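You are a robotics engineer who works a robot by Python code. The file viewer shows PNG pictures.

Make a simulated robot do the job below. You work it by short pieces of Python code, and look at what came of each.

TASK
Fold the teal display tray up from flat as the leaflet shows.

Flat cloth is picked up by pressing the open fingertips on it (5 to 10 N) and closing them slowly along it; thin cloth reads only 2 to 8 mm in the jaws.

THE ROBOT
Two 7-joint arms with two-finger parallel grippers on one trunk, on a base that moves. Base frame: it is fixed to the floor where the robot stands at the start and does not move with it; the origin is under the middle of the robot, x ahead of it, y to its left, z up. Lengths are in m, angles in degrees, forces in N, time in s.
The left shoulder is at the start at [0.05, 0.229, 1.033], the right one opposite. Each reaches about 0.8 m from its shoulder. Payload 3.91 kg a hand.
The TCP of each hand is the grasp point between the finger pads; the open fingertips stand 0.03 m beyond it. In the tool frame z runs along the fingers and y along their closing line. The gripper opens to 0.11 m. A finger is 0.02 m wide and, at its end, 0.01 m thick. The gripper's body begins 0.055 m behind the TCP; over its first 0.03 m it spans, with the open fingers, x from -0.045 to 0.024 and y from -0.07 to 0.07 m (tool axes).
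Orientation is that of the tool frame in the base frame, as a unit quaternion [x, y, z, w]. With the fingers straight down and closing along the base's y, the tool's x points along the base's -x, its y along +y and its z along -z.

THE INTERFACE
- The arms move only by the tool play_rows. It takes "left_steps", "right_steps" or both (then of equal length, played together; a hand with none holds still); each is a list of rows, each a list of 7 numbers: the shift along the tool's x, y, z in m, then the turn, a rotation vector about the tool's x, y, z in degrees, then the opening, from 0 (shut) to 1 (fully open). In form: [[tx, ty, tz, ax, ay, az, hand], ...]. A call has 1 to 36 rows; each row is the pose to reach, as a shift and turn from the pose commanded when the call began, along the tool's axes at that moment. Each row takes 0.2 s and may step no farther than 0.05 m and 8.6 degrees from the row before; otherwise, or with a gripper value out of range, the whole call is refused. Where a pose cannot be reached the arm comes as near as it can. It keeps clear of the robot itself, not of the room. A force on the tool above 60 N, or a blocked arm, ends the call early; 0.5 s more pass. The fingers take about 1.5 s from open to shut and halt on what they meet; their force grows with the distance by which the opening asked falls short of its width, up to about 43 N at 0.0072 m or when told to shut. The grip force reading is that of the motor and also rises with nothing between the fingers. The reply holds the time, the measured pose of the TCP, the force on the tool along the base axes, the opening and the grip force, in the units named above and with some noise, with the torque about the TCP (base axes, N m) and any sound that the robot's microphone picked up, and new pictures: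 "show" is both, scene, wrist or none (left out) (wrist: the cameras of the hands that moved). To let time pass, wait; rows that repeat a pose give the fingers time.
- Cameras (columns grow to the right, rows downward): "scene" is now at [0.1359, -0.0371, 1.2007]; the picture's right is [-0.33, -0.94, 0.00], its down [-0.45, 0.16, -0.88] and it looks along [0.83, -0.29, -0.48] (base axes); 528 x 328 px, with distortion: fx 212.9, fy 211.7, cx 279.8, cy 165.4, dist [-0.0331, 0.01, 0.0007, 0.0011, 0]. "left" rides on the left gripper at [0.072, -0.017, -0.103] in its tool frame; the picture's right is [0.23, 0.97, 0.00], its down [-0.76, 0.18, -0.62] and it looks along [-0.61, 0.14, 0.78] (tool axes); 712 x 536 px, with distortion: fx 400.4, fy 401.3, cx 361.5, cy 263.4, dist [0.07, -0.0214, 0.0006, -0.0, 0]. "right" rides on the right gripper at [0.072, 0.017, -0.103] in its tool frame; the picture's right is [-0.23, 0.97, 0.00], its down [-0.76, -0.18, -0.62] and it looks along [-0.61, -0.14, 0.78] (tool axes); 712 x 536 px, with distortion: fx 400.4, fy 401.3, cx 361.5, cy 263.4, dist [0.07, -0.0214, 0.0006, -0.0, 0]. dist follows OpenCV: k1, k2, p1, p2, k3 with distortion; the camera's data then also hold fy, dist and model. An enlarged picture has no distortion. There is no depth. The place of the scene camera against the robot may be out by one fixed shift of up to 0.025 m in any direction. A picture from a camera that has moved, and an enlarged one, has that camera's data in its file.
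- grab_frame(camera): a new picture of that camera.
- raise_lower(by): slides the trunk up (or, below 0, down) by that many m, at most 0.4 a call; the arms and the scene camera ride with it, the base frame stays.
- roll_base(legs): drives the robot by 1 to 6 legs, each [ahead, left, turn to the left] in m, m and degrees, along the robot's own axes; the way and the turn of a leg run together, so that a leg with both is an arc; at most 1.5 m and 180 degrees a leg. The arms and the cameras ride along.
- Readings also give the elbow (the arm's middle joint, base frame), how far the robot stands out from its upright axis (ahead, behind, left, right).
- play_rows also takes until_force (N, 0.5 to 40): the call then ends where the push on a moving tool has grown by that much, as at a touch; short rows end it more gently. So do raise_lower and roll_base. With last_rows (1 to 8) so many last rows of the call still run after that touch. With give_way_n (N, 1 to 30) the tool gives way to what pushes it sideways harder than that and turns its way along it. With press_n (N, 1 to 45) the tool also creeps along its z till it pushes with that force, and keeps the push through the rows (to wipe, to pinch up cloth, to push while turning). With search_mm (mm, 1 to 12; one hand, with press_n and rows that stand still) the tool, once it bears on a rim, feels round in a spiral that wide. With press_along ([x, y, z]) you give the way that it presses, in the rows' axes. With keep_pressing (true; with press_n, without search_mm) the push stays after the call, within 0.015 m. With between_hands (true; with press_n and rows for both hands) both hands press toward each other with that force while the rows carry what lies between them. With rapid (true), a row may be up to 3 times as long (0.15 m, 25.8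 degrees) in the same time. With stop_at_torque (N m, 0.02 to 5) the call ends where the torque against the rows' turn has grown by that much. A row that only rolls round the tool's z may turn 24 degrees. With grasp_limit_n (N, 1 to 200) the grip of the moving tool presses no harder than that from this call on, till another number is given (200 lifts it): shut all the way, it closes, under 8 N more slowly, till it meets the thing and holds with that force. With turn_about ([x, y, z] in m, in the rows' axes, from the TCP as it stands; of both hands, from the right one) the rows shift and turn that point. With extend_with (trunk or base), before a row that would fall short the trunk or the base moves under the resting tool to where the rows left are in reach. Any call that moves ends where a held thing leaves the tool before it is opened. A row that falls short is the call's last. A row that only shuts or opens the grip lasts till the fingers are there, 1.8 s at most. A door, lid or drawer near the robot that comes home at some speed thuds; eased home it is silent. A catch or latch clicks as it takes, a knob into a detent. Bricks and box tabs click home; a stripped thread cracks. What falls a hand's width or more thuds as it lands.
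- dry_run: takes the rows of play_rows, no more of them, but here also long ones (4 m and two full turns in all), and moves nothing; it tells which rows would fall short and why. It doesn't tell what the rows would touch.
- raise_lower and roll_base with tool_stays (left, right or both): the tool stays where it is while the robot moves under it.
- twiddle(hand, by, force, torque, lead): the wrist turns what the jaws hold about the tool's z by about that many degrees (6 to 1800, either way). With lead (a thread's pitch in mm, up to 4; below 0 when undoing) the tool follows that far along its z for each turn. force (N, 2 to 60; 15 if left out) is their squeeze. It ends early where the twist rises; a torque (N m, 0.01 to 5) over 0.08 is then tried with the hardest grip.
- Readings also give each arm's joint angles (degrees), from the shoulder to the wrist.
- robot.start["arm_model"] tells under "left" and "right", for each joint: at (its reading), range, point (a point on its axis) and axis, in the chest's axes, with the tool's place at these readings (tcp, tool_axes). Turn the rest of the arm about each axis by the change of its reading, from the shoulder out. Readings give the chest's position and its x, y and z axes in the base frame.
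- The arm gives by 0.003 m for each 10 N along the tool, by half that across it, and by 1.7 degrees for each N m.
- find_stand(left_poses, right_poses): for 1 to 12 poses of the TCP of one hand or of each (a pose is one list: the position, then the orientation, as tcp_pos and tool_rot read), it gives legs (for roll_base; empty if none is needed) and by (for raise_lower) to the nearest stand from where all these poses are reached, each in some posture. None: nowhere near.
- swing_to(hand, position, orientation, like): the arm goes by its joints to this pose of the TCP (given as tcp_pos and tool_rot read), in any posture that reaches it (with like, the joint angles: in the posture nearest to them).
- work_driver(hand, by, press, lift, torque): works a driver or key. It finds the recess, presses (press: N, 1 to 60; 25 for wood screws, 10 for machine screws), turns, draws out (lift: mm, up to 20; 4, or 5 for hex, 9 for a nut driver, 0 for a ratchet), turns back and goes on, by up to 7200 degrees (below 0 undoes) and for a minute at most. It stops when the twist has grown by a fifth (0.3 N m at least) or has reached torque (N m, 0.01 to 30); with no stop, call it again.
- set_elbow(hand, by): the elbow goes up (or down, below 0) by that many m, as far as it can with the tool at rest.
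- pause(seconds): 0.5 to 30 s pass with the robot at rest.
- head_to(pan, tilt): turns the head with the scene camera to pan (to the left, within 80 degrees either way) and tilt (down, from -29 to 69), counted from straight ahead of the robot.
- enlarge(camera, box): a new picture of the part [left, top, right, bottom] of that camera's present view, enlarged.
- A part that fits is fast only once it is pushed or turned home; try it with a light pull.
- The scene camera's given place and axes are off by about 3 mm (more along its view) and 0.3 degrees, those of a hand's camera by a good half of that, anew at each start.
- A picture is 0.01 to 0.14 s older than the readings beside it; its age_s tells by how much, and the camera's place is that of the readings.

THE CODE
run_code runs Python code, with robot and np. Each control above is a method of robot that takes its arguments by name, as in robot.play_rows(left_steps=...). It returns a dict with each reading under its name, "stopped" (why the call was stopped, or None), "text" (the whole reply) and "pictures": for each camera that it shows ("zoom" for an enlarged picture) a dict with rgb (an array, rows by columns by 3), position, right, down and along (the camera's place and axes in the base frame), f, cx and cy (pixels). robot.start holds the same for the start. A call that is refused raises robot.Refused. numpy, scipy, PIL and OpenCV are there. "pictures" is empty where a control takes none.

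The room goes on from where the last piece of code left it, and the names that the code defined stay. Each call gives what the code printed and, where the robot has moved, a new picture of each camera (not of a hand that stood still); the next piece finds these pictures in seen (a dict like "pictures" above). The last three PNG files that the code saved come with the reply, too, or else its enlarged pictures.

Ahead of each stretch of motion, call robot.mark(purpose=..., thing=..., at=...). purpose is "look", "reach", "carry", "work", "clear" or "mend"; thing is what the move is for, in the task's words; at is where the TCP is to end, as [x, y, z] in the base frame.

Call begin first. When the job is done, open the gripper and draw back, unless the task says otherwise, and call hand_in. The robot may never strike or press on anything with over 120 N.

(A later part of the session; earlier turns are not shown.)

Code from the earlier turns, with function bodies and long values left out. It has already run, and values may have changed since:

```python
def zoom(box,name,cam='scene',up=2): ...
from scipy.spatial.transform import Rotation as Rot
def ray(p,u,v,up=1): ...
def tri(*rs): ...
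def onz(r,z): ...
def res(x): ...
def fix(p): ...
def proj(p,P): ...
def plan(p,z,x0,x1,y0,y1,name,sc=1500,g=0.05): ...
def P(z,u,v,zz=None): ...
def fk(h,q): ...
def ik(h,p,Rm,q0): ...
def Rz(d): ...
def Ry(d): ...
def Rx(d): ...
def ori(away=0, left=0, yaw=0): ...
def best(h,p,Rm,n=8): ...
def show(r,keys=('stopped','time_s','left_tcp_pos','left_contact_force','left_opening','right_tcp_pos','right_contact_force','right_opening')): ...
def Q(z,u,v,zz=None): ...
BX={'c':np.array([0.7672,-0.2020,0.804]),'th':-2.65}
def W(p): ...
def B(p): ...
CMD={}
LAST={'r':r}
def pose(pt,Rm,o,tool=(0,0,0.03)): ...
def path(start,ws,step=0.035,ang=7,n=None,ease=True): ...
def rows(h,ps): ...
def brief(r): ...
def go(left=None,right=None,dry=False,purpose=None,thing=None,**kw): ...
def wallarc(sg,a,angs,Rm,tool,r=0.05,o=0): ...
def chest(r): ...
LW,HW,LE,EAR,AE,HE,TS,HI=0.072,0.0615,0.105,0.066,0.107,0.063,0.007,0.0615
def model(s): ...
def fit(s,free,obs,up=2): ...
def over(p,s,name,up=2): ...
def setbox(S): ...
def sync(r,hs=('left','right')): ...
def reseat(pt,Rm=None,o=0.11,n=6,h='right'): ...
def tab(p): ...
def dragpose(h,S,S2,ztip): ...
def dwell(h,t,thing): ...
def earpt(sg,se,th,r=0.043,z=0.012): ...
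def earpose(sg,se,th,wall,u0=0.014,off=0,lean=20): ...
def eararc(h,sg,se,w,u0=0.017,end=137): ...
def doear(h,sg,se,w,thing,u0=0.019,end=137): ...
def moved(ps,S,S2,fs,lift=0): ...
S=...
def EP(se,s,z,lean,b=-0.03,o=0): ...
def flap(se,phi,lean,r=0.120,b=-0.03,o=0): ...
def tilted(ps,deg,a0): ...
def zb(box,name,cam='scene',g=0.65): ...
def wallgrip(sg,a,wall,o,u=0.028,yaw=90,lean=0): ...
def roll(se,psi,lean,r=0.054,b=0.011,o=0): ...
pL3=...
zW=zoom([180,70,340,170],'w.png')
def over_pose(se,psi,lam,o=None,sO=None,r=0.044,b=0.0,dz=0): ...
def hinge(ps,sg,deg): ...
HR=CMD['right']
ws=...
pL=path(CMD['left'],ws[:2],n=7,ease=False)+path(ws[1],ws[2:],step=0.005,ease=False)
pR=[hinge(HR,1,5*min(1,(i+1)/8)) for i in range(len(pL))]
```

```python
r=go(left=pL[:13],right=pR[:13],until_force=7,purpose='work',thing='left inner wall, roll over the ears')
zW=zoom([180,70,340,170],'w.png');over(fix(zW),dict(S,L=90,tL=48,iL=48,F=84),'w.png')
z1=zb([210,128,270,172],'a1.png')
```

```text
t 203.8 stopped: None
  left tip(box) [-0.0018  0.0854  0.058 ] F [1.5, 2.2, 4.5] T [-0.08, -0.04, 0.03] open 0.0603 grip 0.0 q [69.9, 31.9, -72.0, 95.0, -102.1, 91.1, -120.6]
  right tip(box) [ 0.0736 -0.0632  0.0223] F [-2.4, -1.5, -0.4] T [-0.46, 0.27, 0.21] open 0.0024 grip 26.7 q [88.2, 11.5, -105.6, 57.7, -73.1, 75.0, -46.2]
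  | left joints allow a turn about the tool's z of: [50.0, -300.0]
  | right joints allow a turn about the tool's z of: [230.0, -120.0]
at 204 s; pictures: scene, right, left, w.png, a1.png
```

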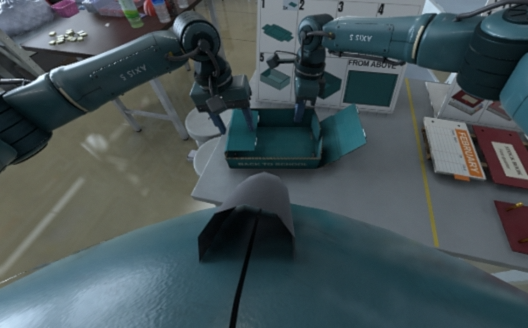

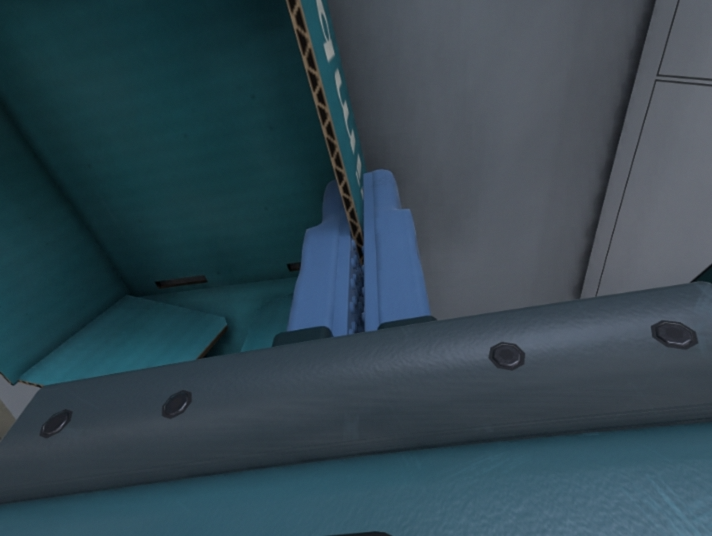

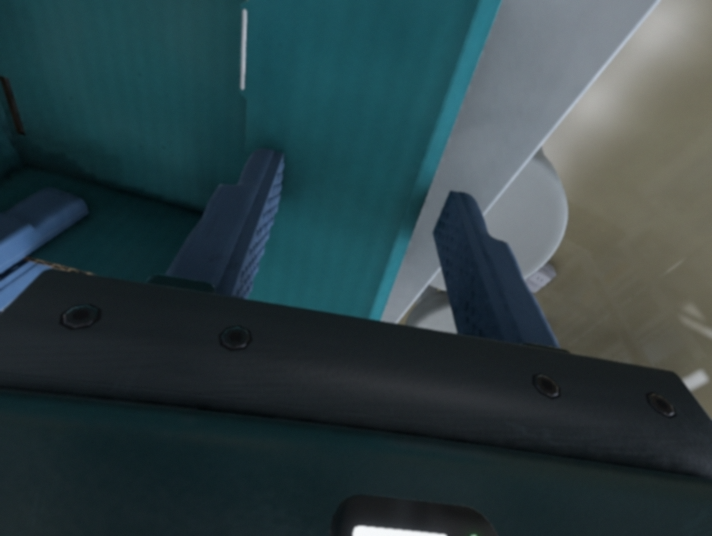

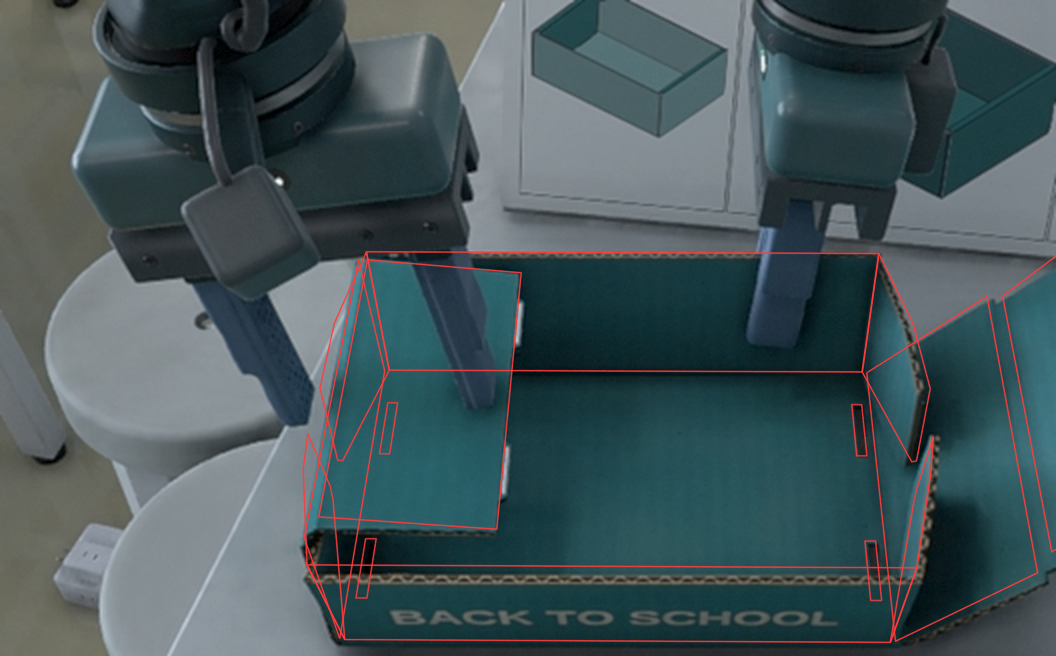

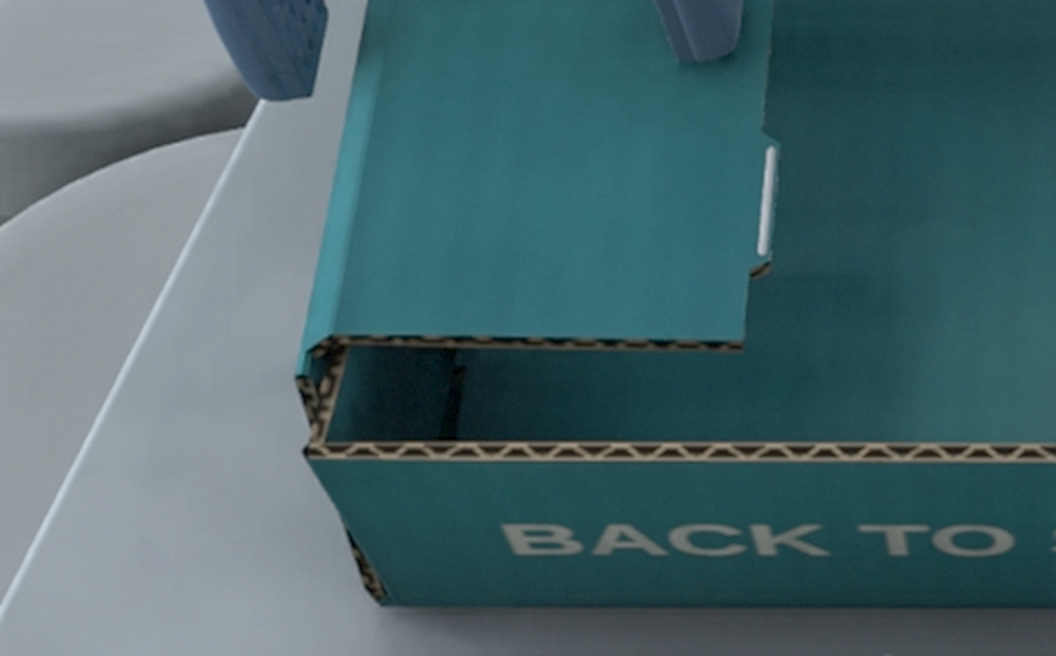

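```python
pL2=pL[13:]+path(pL[-1],[over_pose(1,145,1,sO=-0.0035),over_pose(1,155,0,sO=-0.003)],step=0.0045,ease=False)
r=go(left=pL2,until_force=7,purpose='work',thing='left inner wall, roll down into the tray')
zW=zoom([180,70,340,170],'w.png');over(fix(zW),dict(S,L=90,tL=77,iL=78,F=84),'w.png')
z1=zb([210,120,280,172],'a1.png')
z2=zb([180,0,540,270],'a2.png','left')
```

```text
t 205.5 stopped: stopped in row 6 (left hand): the force on the tool changed by as much as was asked; the commanded pose now lies on the row's line, as far along as the tool got
  left tip(box) [-0.003   0.0876  0.0423] F [0.1, 2.3, 0.7] T [-0.01, 0.0, 0.03] open 0.0412 grip 8.8 q [70.3, 29.6, -75.2, 93.9, -105.3, 93.0, -118.6]
  right tip(box) [ 0.0737 -0.0637  0.023 ] F [-0.1, -2.5, 1.0] T [0.01, 0.03, 0.14] open 0.0023 grip 26.5 q [88.2, 11.7, -105.5, 57.9, -73.1, 74.8, -46.4]
  | left joints allow a turn about the tool's z of: [50.0, -300.0]
  | stopped in row 6 (left hand): the force on the tool changed by as much as was asked; the commanded pose now lies on the row's line, as far along as the tool got
at 205 s; pictures: scene, left, w.png, a1.png, a2.png
```

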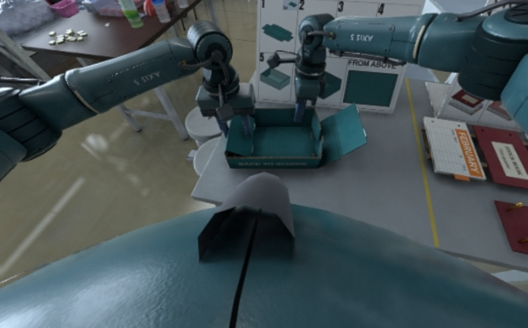

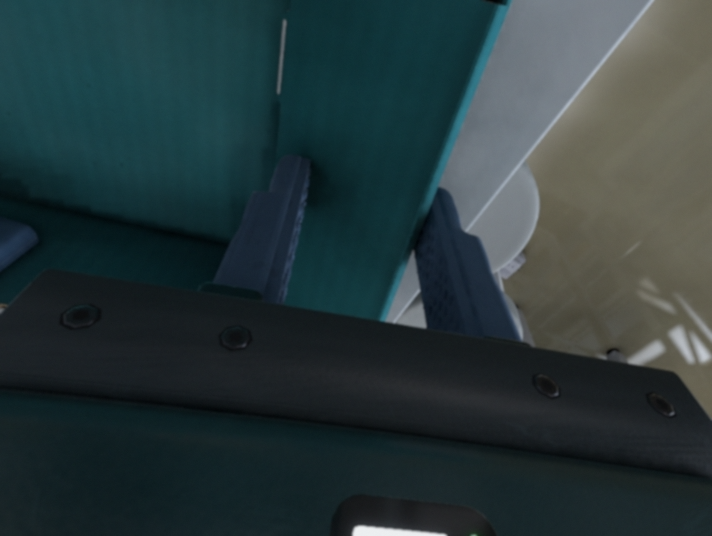

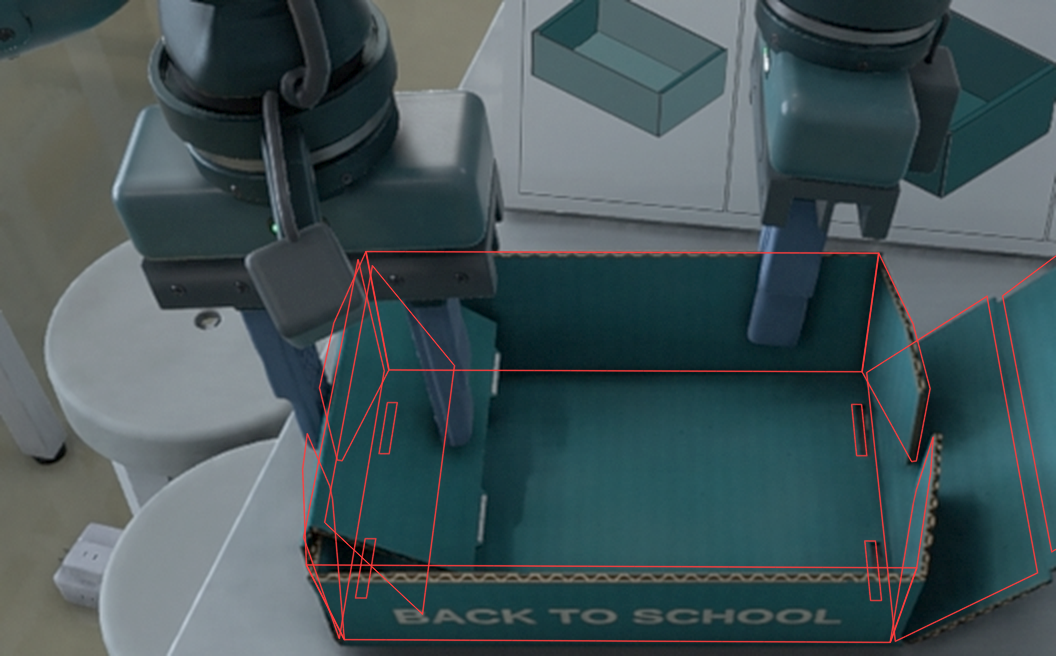

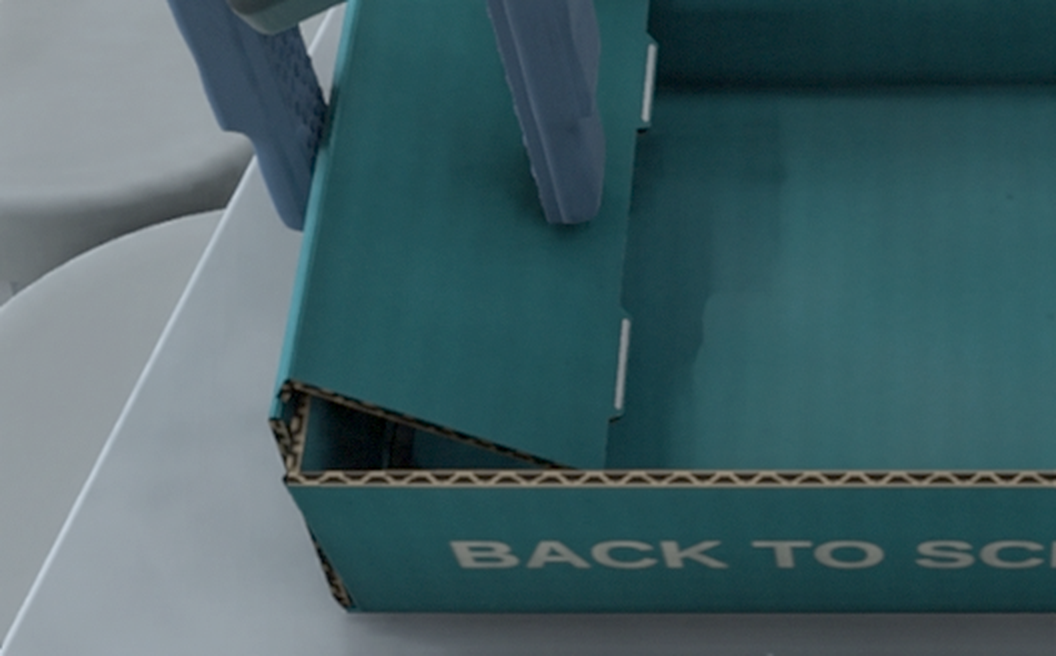

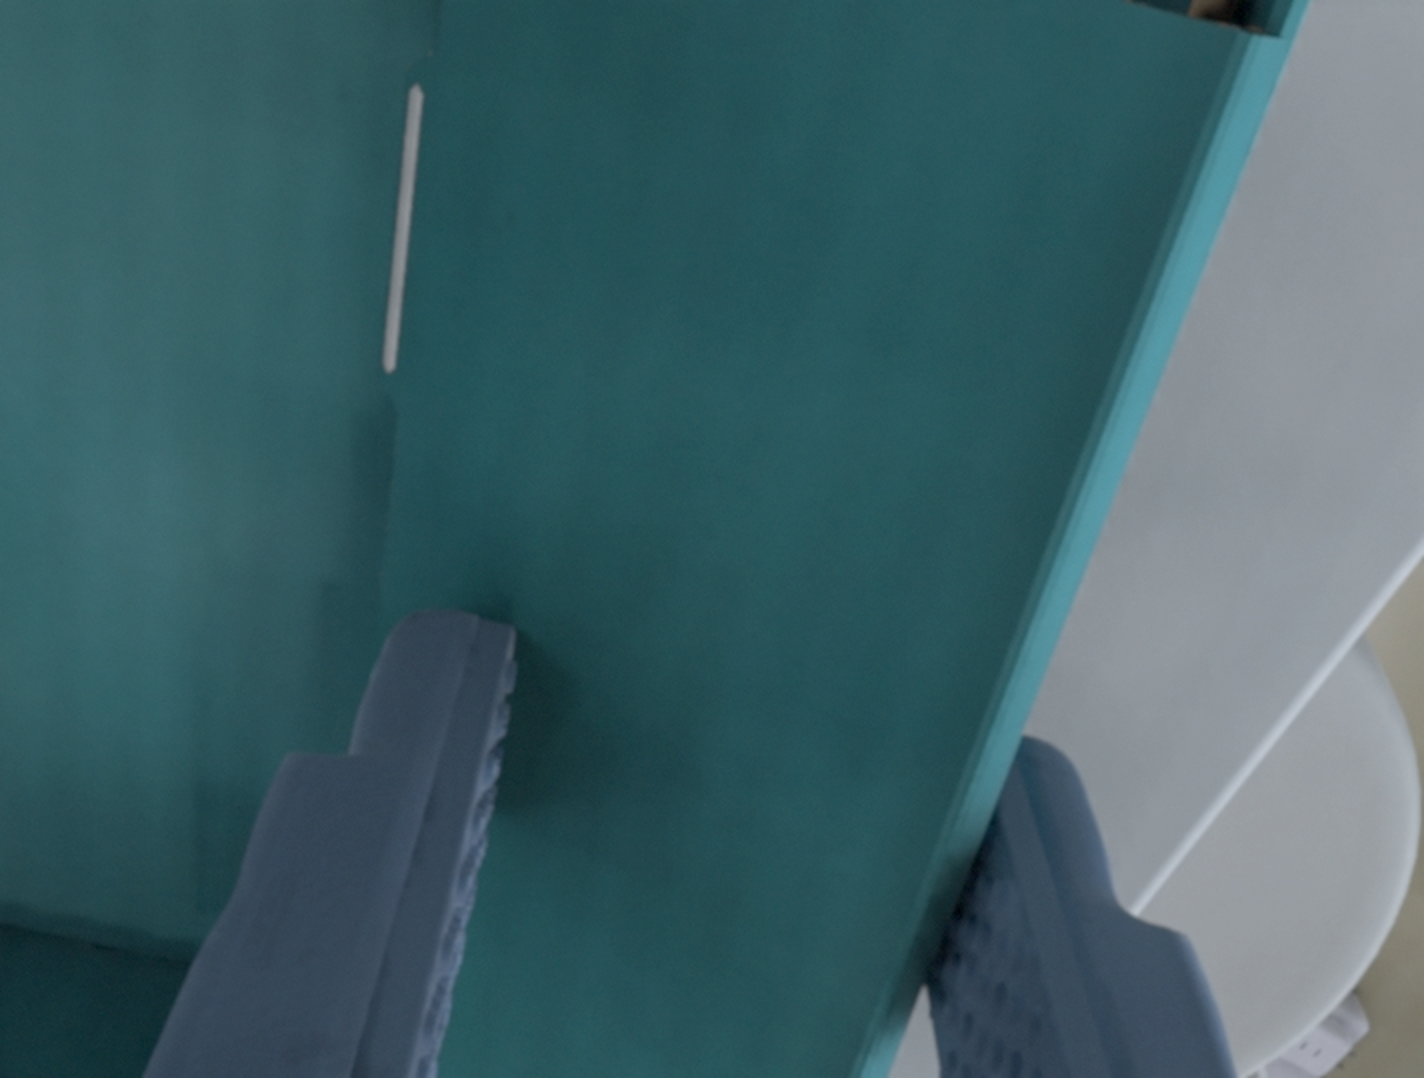

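```python
CMD['left']=(CMD['left'][0],CMD['left'][1],0.041)
pL2=path(CMD['left'],[pose((-0.002,0.0915,0.034),ori(0,1),0.041),pose((-0.002,0.0935,0.021),ori(),0.041)],step=0.004,ease=False)
r=go(left=pL2,until_force=10,purpose='work',thing='left inner wall, roll down into the tray')
zW=zoom([180,70,340,170],'w.png');over(fix(zW),dict(S,L=86,tL=75,iL=75,F=84),'w.png')
z1=zb([210,120,280,172],'a1.png')
z2=zb([180,0,540,270],'a2.png','left')
```

```text
t 206.7 stopped: stopped in row 4 (left hand): the force on the tool changed by as much as was asked; the commanded pose now lies on the row's line, as far along as the tool got
  left tip(box) [-0.0005  0.0899  0.0407] F [0.0, 0.1, 1.0] T [-0.09, 0.07, -0.04] open 0.0397 grip 3.1 q [70.8, 29.1, -75.9, 93.2, -105.7, 93.8, -118.9]
  right tip(box) [ 0.0754 -0.0633  0.022 ] F [-0.7, 0.3, 0.0] T [-0.13, 0.06, 0.04] open 0.0023 grip 26.4 q [88.1, 11.5, -105.5, 57.6, -73.0, 74.9, -46.5]
  | left joints allow a turn about the tool's z of: [50.0, -300.0]
  | stopped in row 4 (left hand): the force on the tool changed by as much as was asked; the commanded pose now lies on the row's line, as far along as the tool got
at 207 s; pictures: scene, w.png, a1.png, a2.png
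```

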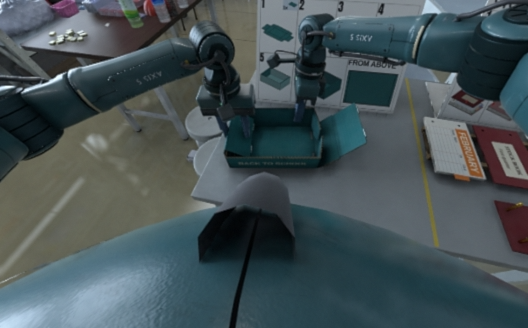

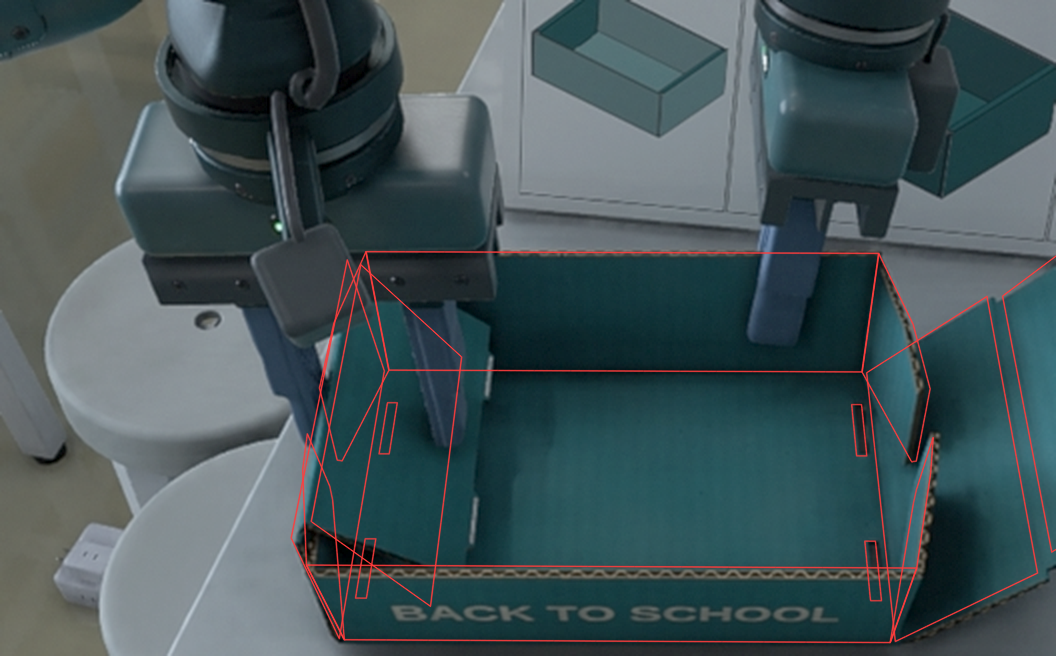

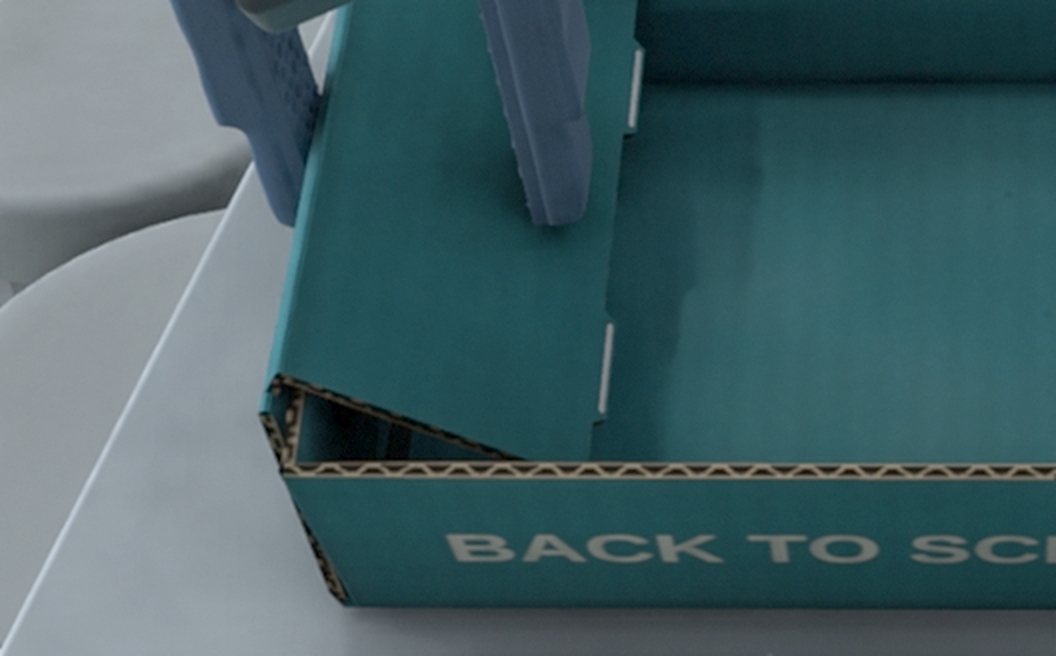

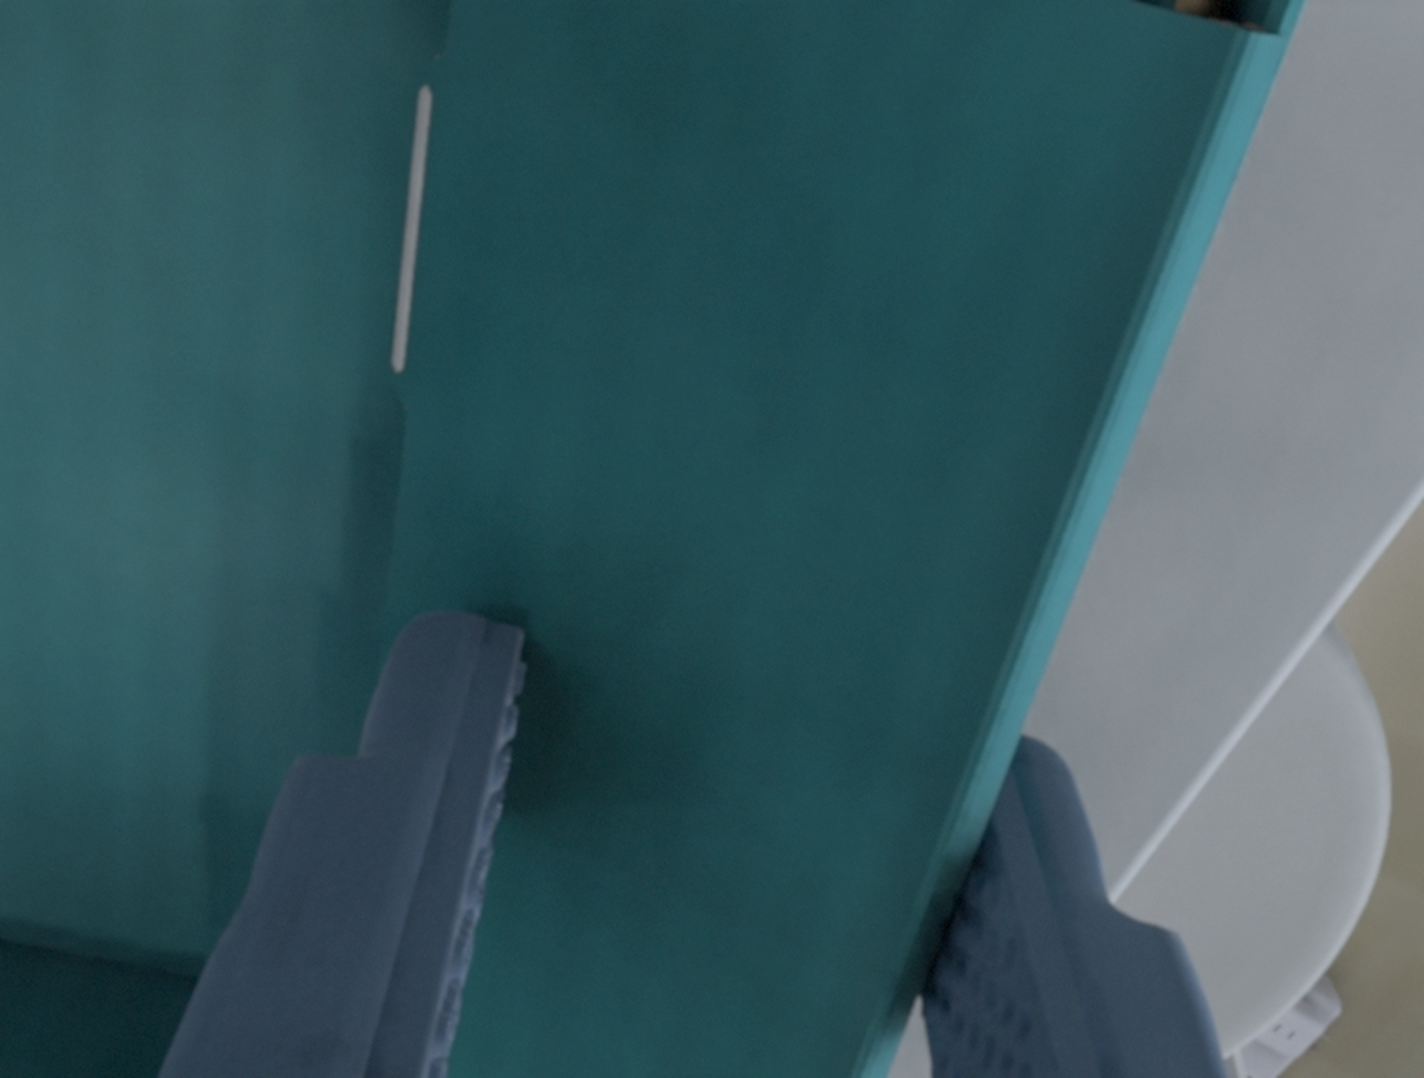

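```python
def pin(se,sI,sO,z,b=0.0): return pose((b,se*(AE-(sI+sO)/2),z),ori(),sI-sO)
CMD['left']=(CMD['left'][0],CMD['left'][1],0.04)
e=pin(1,0.031,-0.004,0.0325)
p=path(CMD['left'],[e],n=4,ease=False);p=[(a,b_,o) for (a,b_,_),o in zip(p,[0.04,0.04,0.035,0.035])]
r=go(left=p,purpose='work',thing='left inner wall, roll down into the tray')
z1=zb([210,120,280,172],'a1.png')
z2=zb([180,0,540,270],'a2.png','left')
```

```text
t 208.7 stopped: stopped in row 4 (left hand): the held thing left the tool; the commanded pose is now the measured one
  left tip(box) [0.0006 0.0926 0.0356] F [-0.3, 0.2, 0.0] T [-0.18, 0.04, 0.0] open 0.0357 grip 4.7 q [70.7, 28.9, -76.7, 92.9, -106.6, 93.8, -118.9]
  right tip(box) [ 0.075  -0.063   0.0221] F [0.1, -0.1, -0.4] T [0.04, 0.01, -0.02] open 0.0023 grip 26.2 q [88.1, 11.7, -105.5, 57.9, -73.1, 74.8, -46.2]
  | left joints allow a turn about the tool's z of: [50.0, -300.0]
  | stopped in row 4 (left hand): the held thing left the tool; the commanded pose is now the measured one
at 209 s; pictures: scene, left, a1.png, a2.png
```

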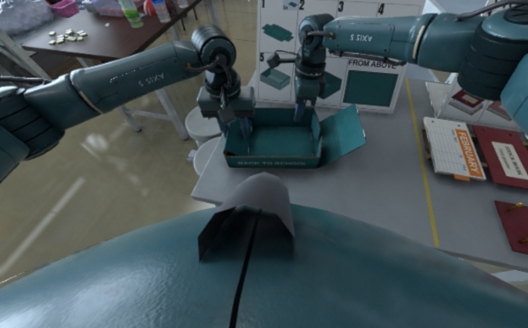

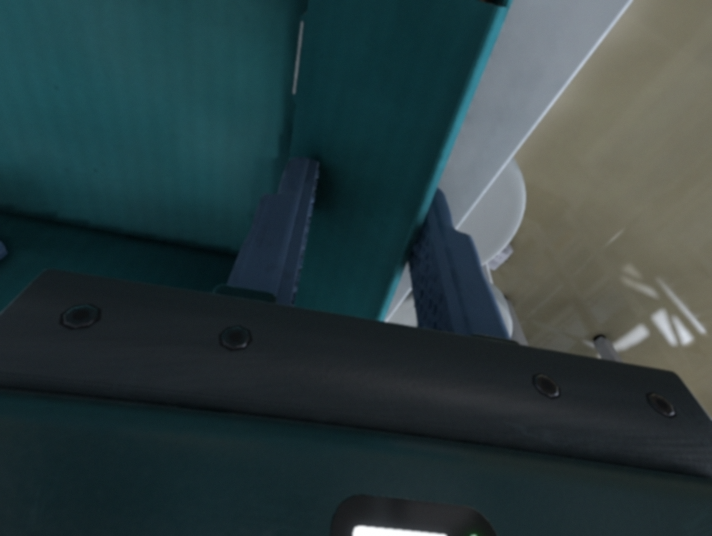

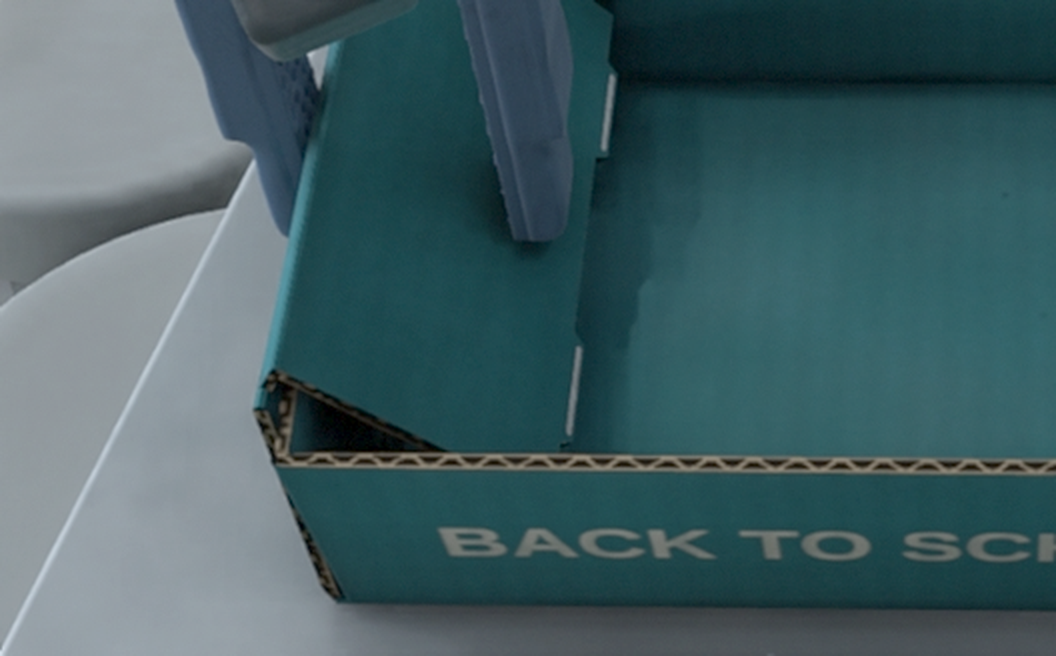

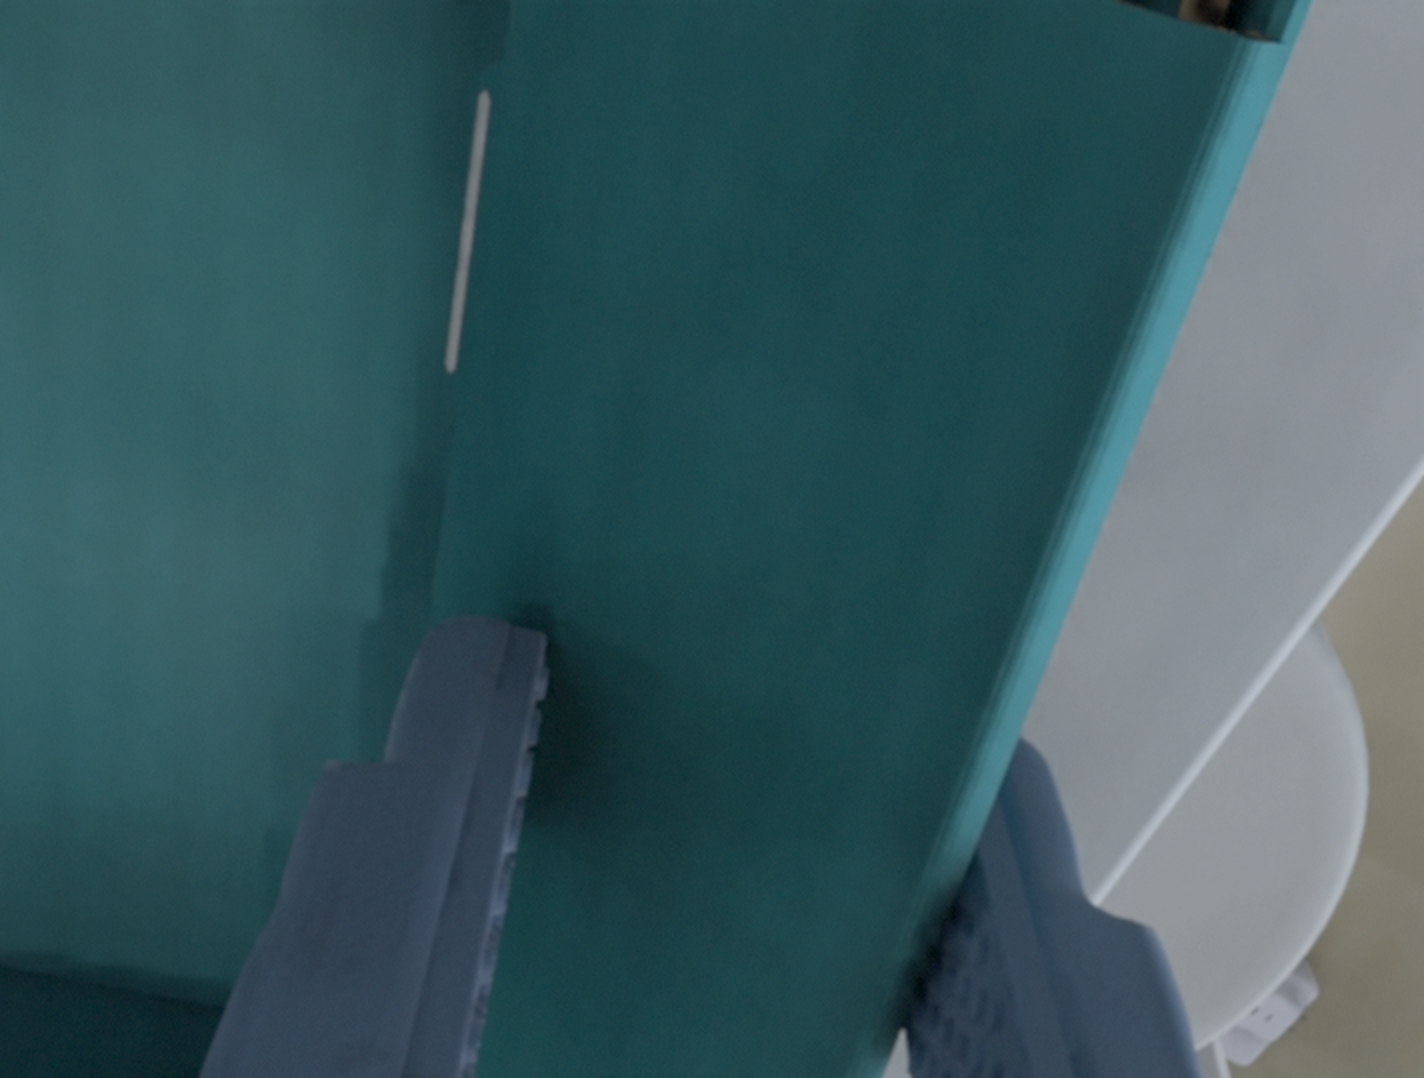

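```python
CMD['left']=(CMD['left'][0],CMD['left'][1],0.0355)
e=pin(1,0.0095,-0.002,0.030)
p=path(CMD['left'],[e],n=6,ease=False);p=p+[p[-1]]
p=[(a,b_,o) for (a,b_,_),o in zip(p,[0.0355,0.0315,0.0275,0.0235,0.0195,0.0155,0.012])]
r=go(left=p,grasp_limit_n=20,purpose='work',thing='left inner wall, press it out against the ears')
z1=zb([210,120,280,172],'a1.png')
z2=zb([180,0,540,270],'a2.png','left')
```

```text
t 210.4 stopped: None
  left tip(box) [0.0004 0.0988 0.0352] F [-0.9, -5.9, 8.2] T [-0.3, -0.03, -0.11] open 0.0266 grip 16.2 q [70.6, 29.9, -76.6, 93.1, -106.3, 93.5, -119.8]
  right tip(box) [ 0.0732 -0.0617  0.0229] F [-0.1, 3.6, -0.5] T [0.09, 0.01, -0.08] open 0.0023 grip 26.9 q [88.1, 11.4, -105.5, 57.7, -73.0, 74.7, -45.9]
  | left joints allow a turn about the tool's z of: [50.0, -300.0]
at 211 s; pictures: scene, left, a1.png, a2.png
```

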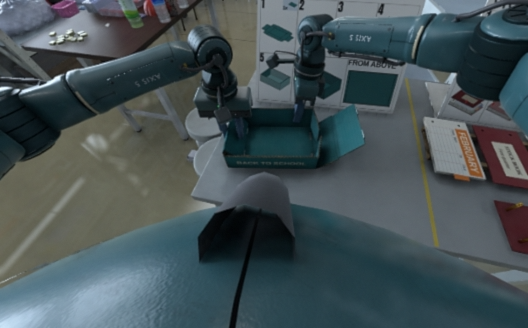

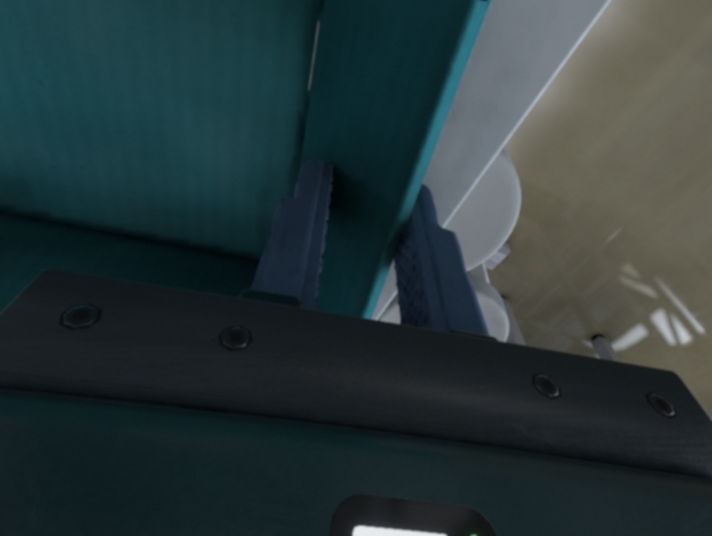

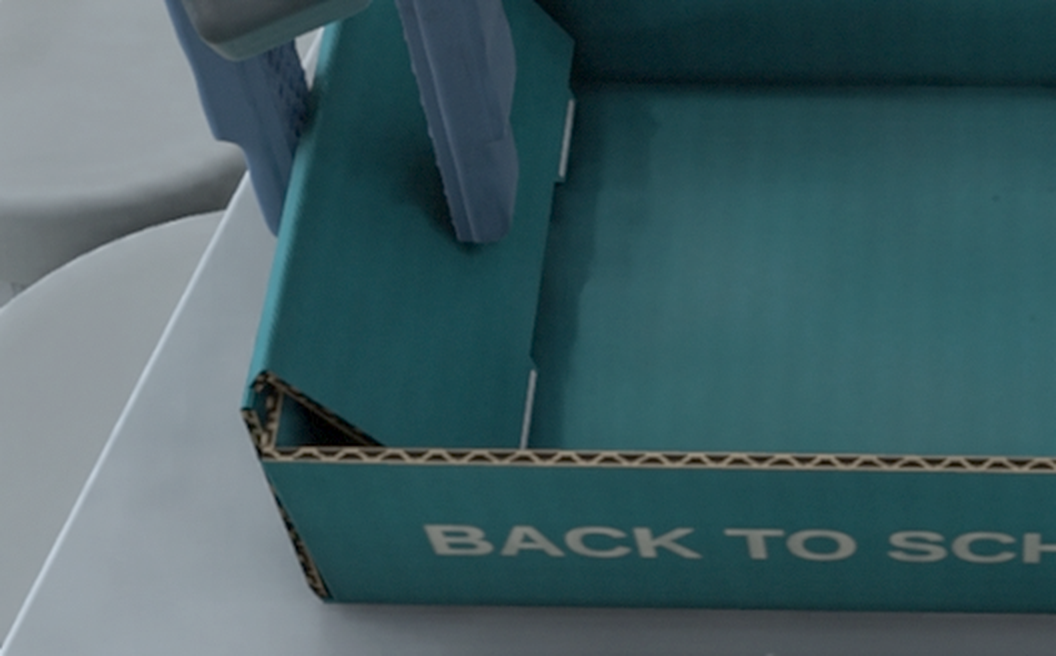

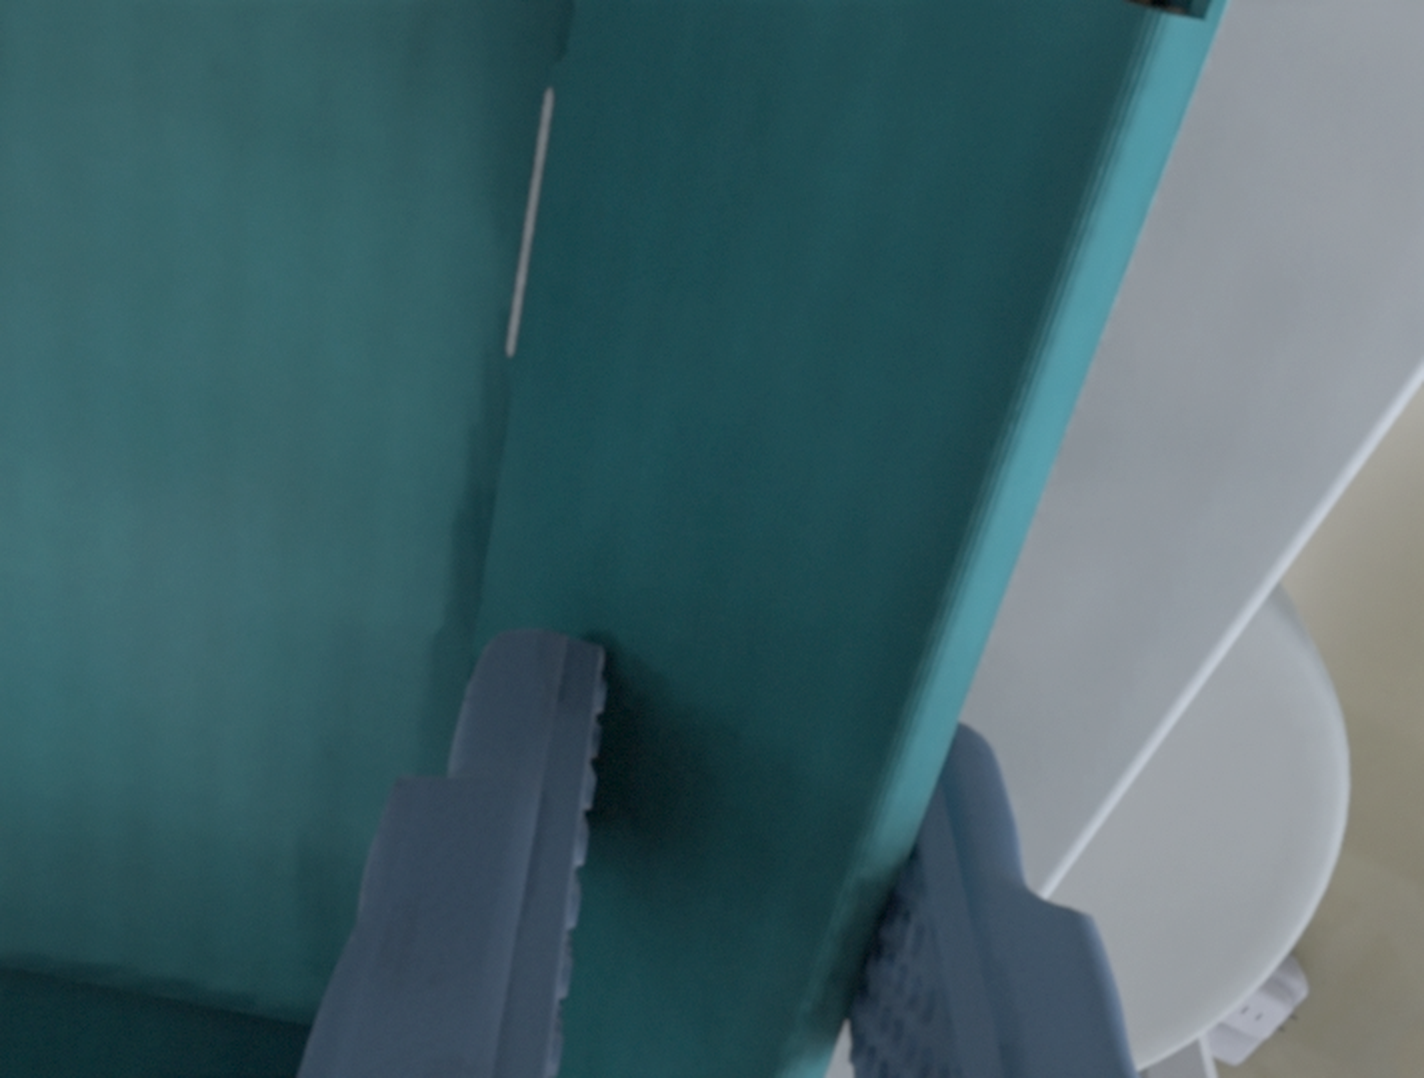

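```python
e=(CMD['left'][0]+[0,0,0.002],CMD['left'][1],0.0)
r=go(left=[e,e,e,e],grasp_limit_n=36,purpose='work',thing='left inner wall, press it out against the ears')
z1=zb([210,120,280,172],'a1.png')
z2=zb([180,0,540,270],'a2.png','left')
```

```text
t 211.8 stopped: None
  left tip(box) [0.0004 0.1035 0.0365] F [-0.3, -1.4, 5.5] T [-0.18, 0.07, -0.21] open 0.0187 grip 27.7 q [70.7, 30.2, -76.7, 93.4, -106.4, 93.7, -119.9]
  right tip(box) [ 0.0733 -0.0616  0.0229] F [-1.0, 3.0, -0.4] T [0.01, 0.01, -0.1] open 0.0023 grip 26.8 q [88.1, 11.5, -105.5, 57.8, -73.0, 74.8, -46.0]
  | left joints allow a turn about the tool's z of: [50.0, -300.0]
at 212 s; pictures: scene, left, a1.png, a2.png
```

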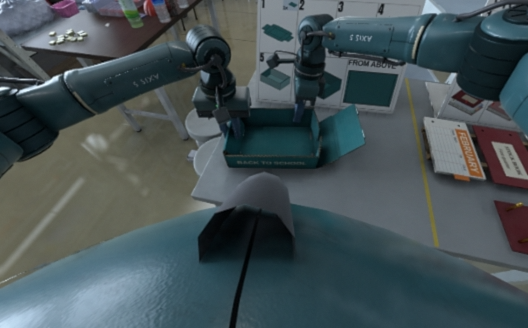

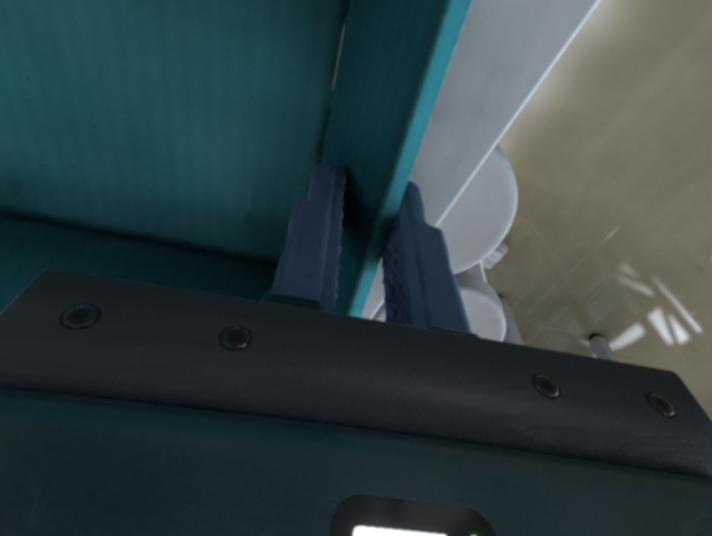

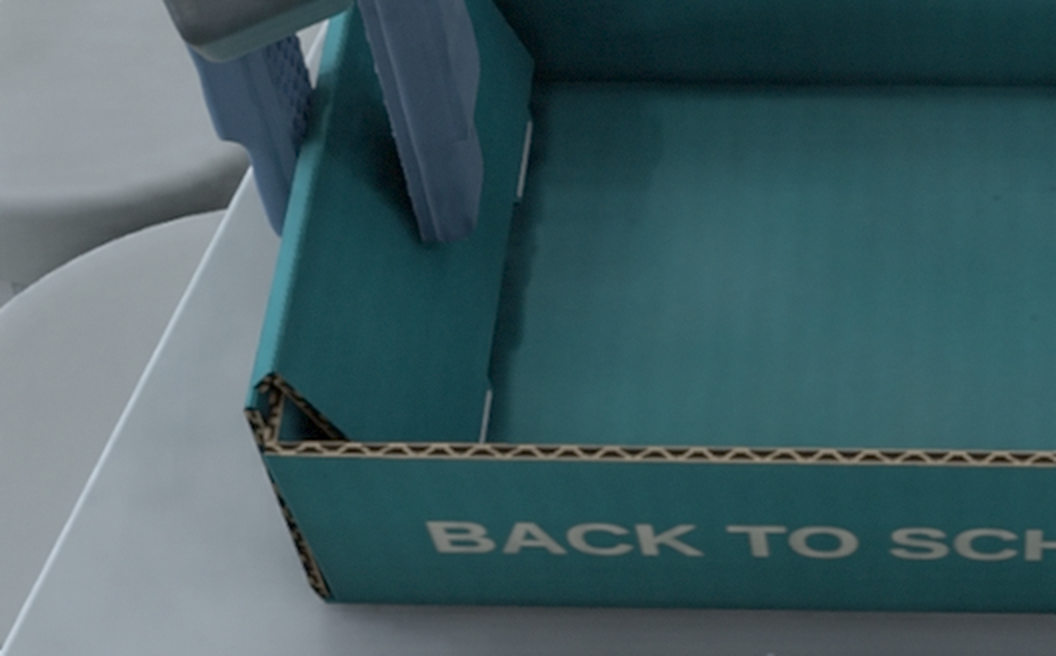

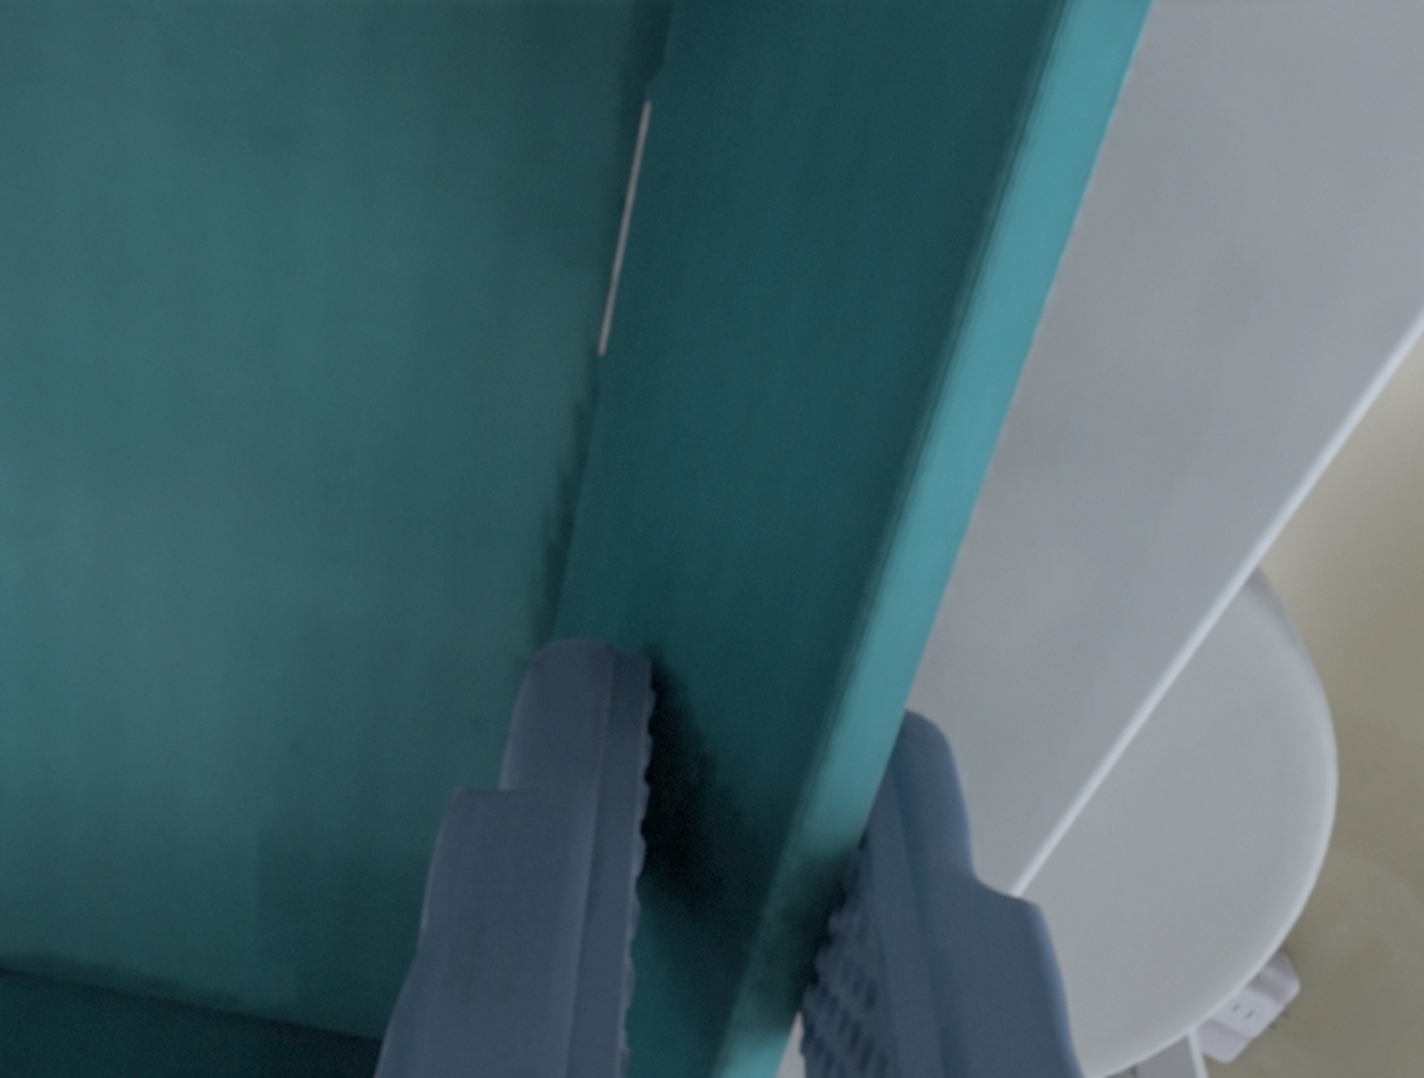

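```python
z3=zb([218,140,258,170],'a3.png')
zW=zb([215,95,345,175],'w.png')
print('tabN from two views',B(tri(ray(z2,602,352,2),ray(z1,488,392,2))[0]),tri(ray(z2,602,352,2),ray(z1,488,392,2))[1])
r=robot.pause(seconds=0.5);LAST['r']=r;brief(r)
```

```text
tabN from two views [-0.0253  0.0841  0.0057] [0.0015, 0.0015]
t 214.7 stopped: None
  left tip(box) [0.0004 0.1052 0.0345] F [-0.3, 3.1, 6.7] T [0.02, 0.05, -0.05] open 0.0081 grip 33.5 q [70.9, 30.2, -77.0, 93.2, -106.6, 94.3, -119.7]
  right tip(box) [ 0.0738 -0.0633  0.0224] F [1.8, -2.1, 0.4] T [-0.01, 0.0, -0.06] open 0.0023 grip 26.6 q [88.1, 11.6, -105.5, 57.8, -73.1, 74.8, -46.2]
at 215 s; pictures: scene, left, a3.png, w.png
```

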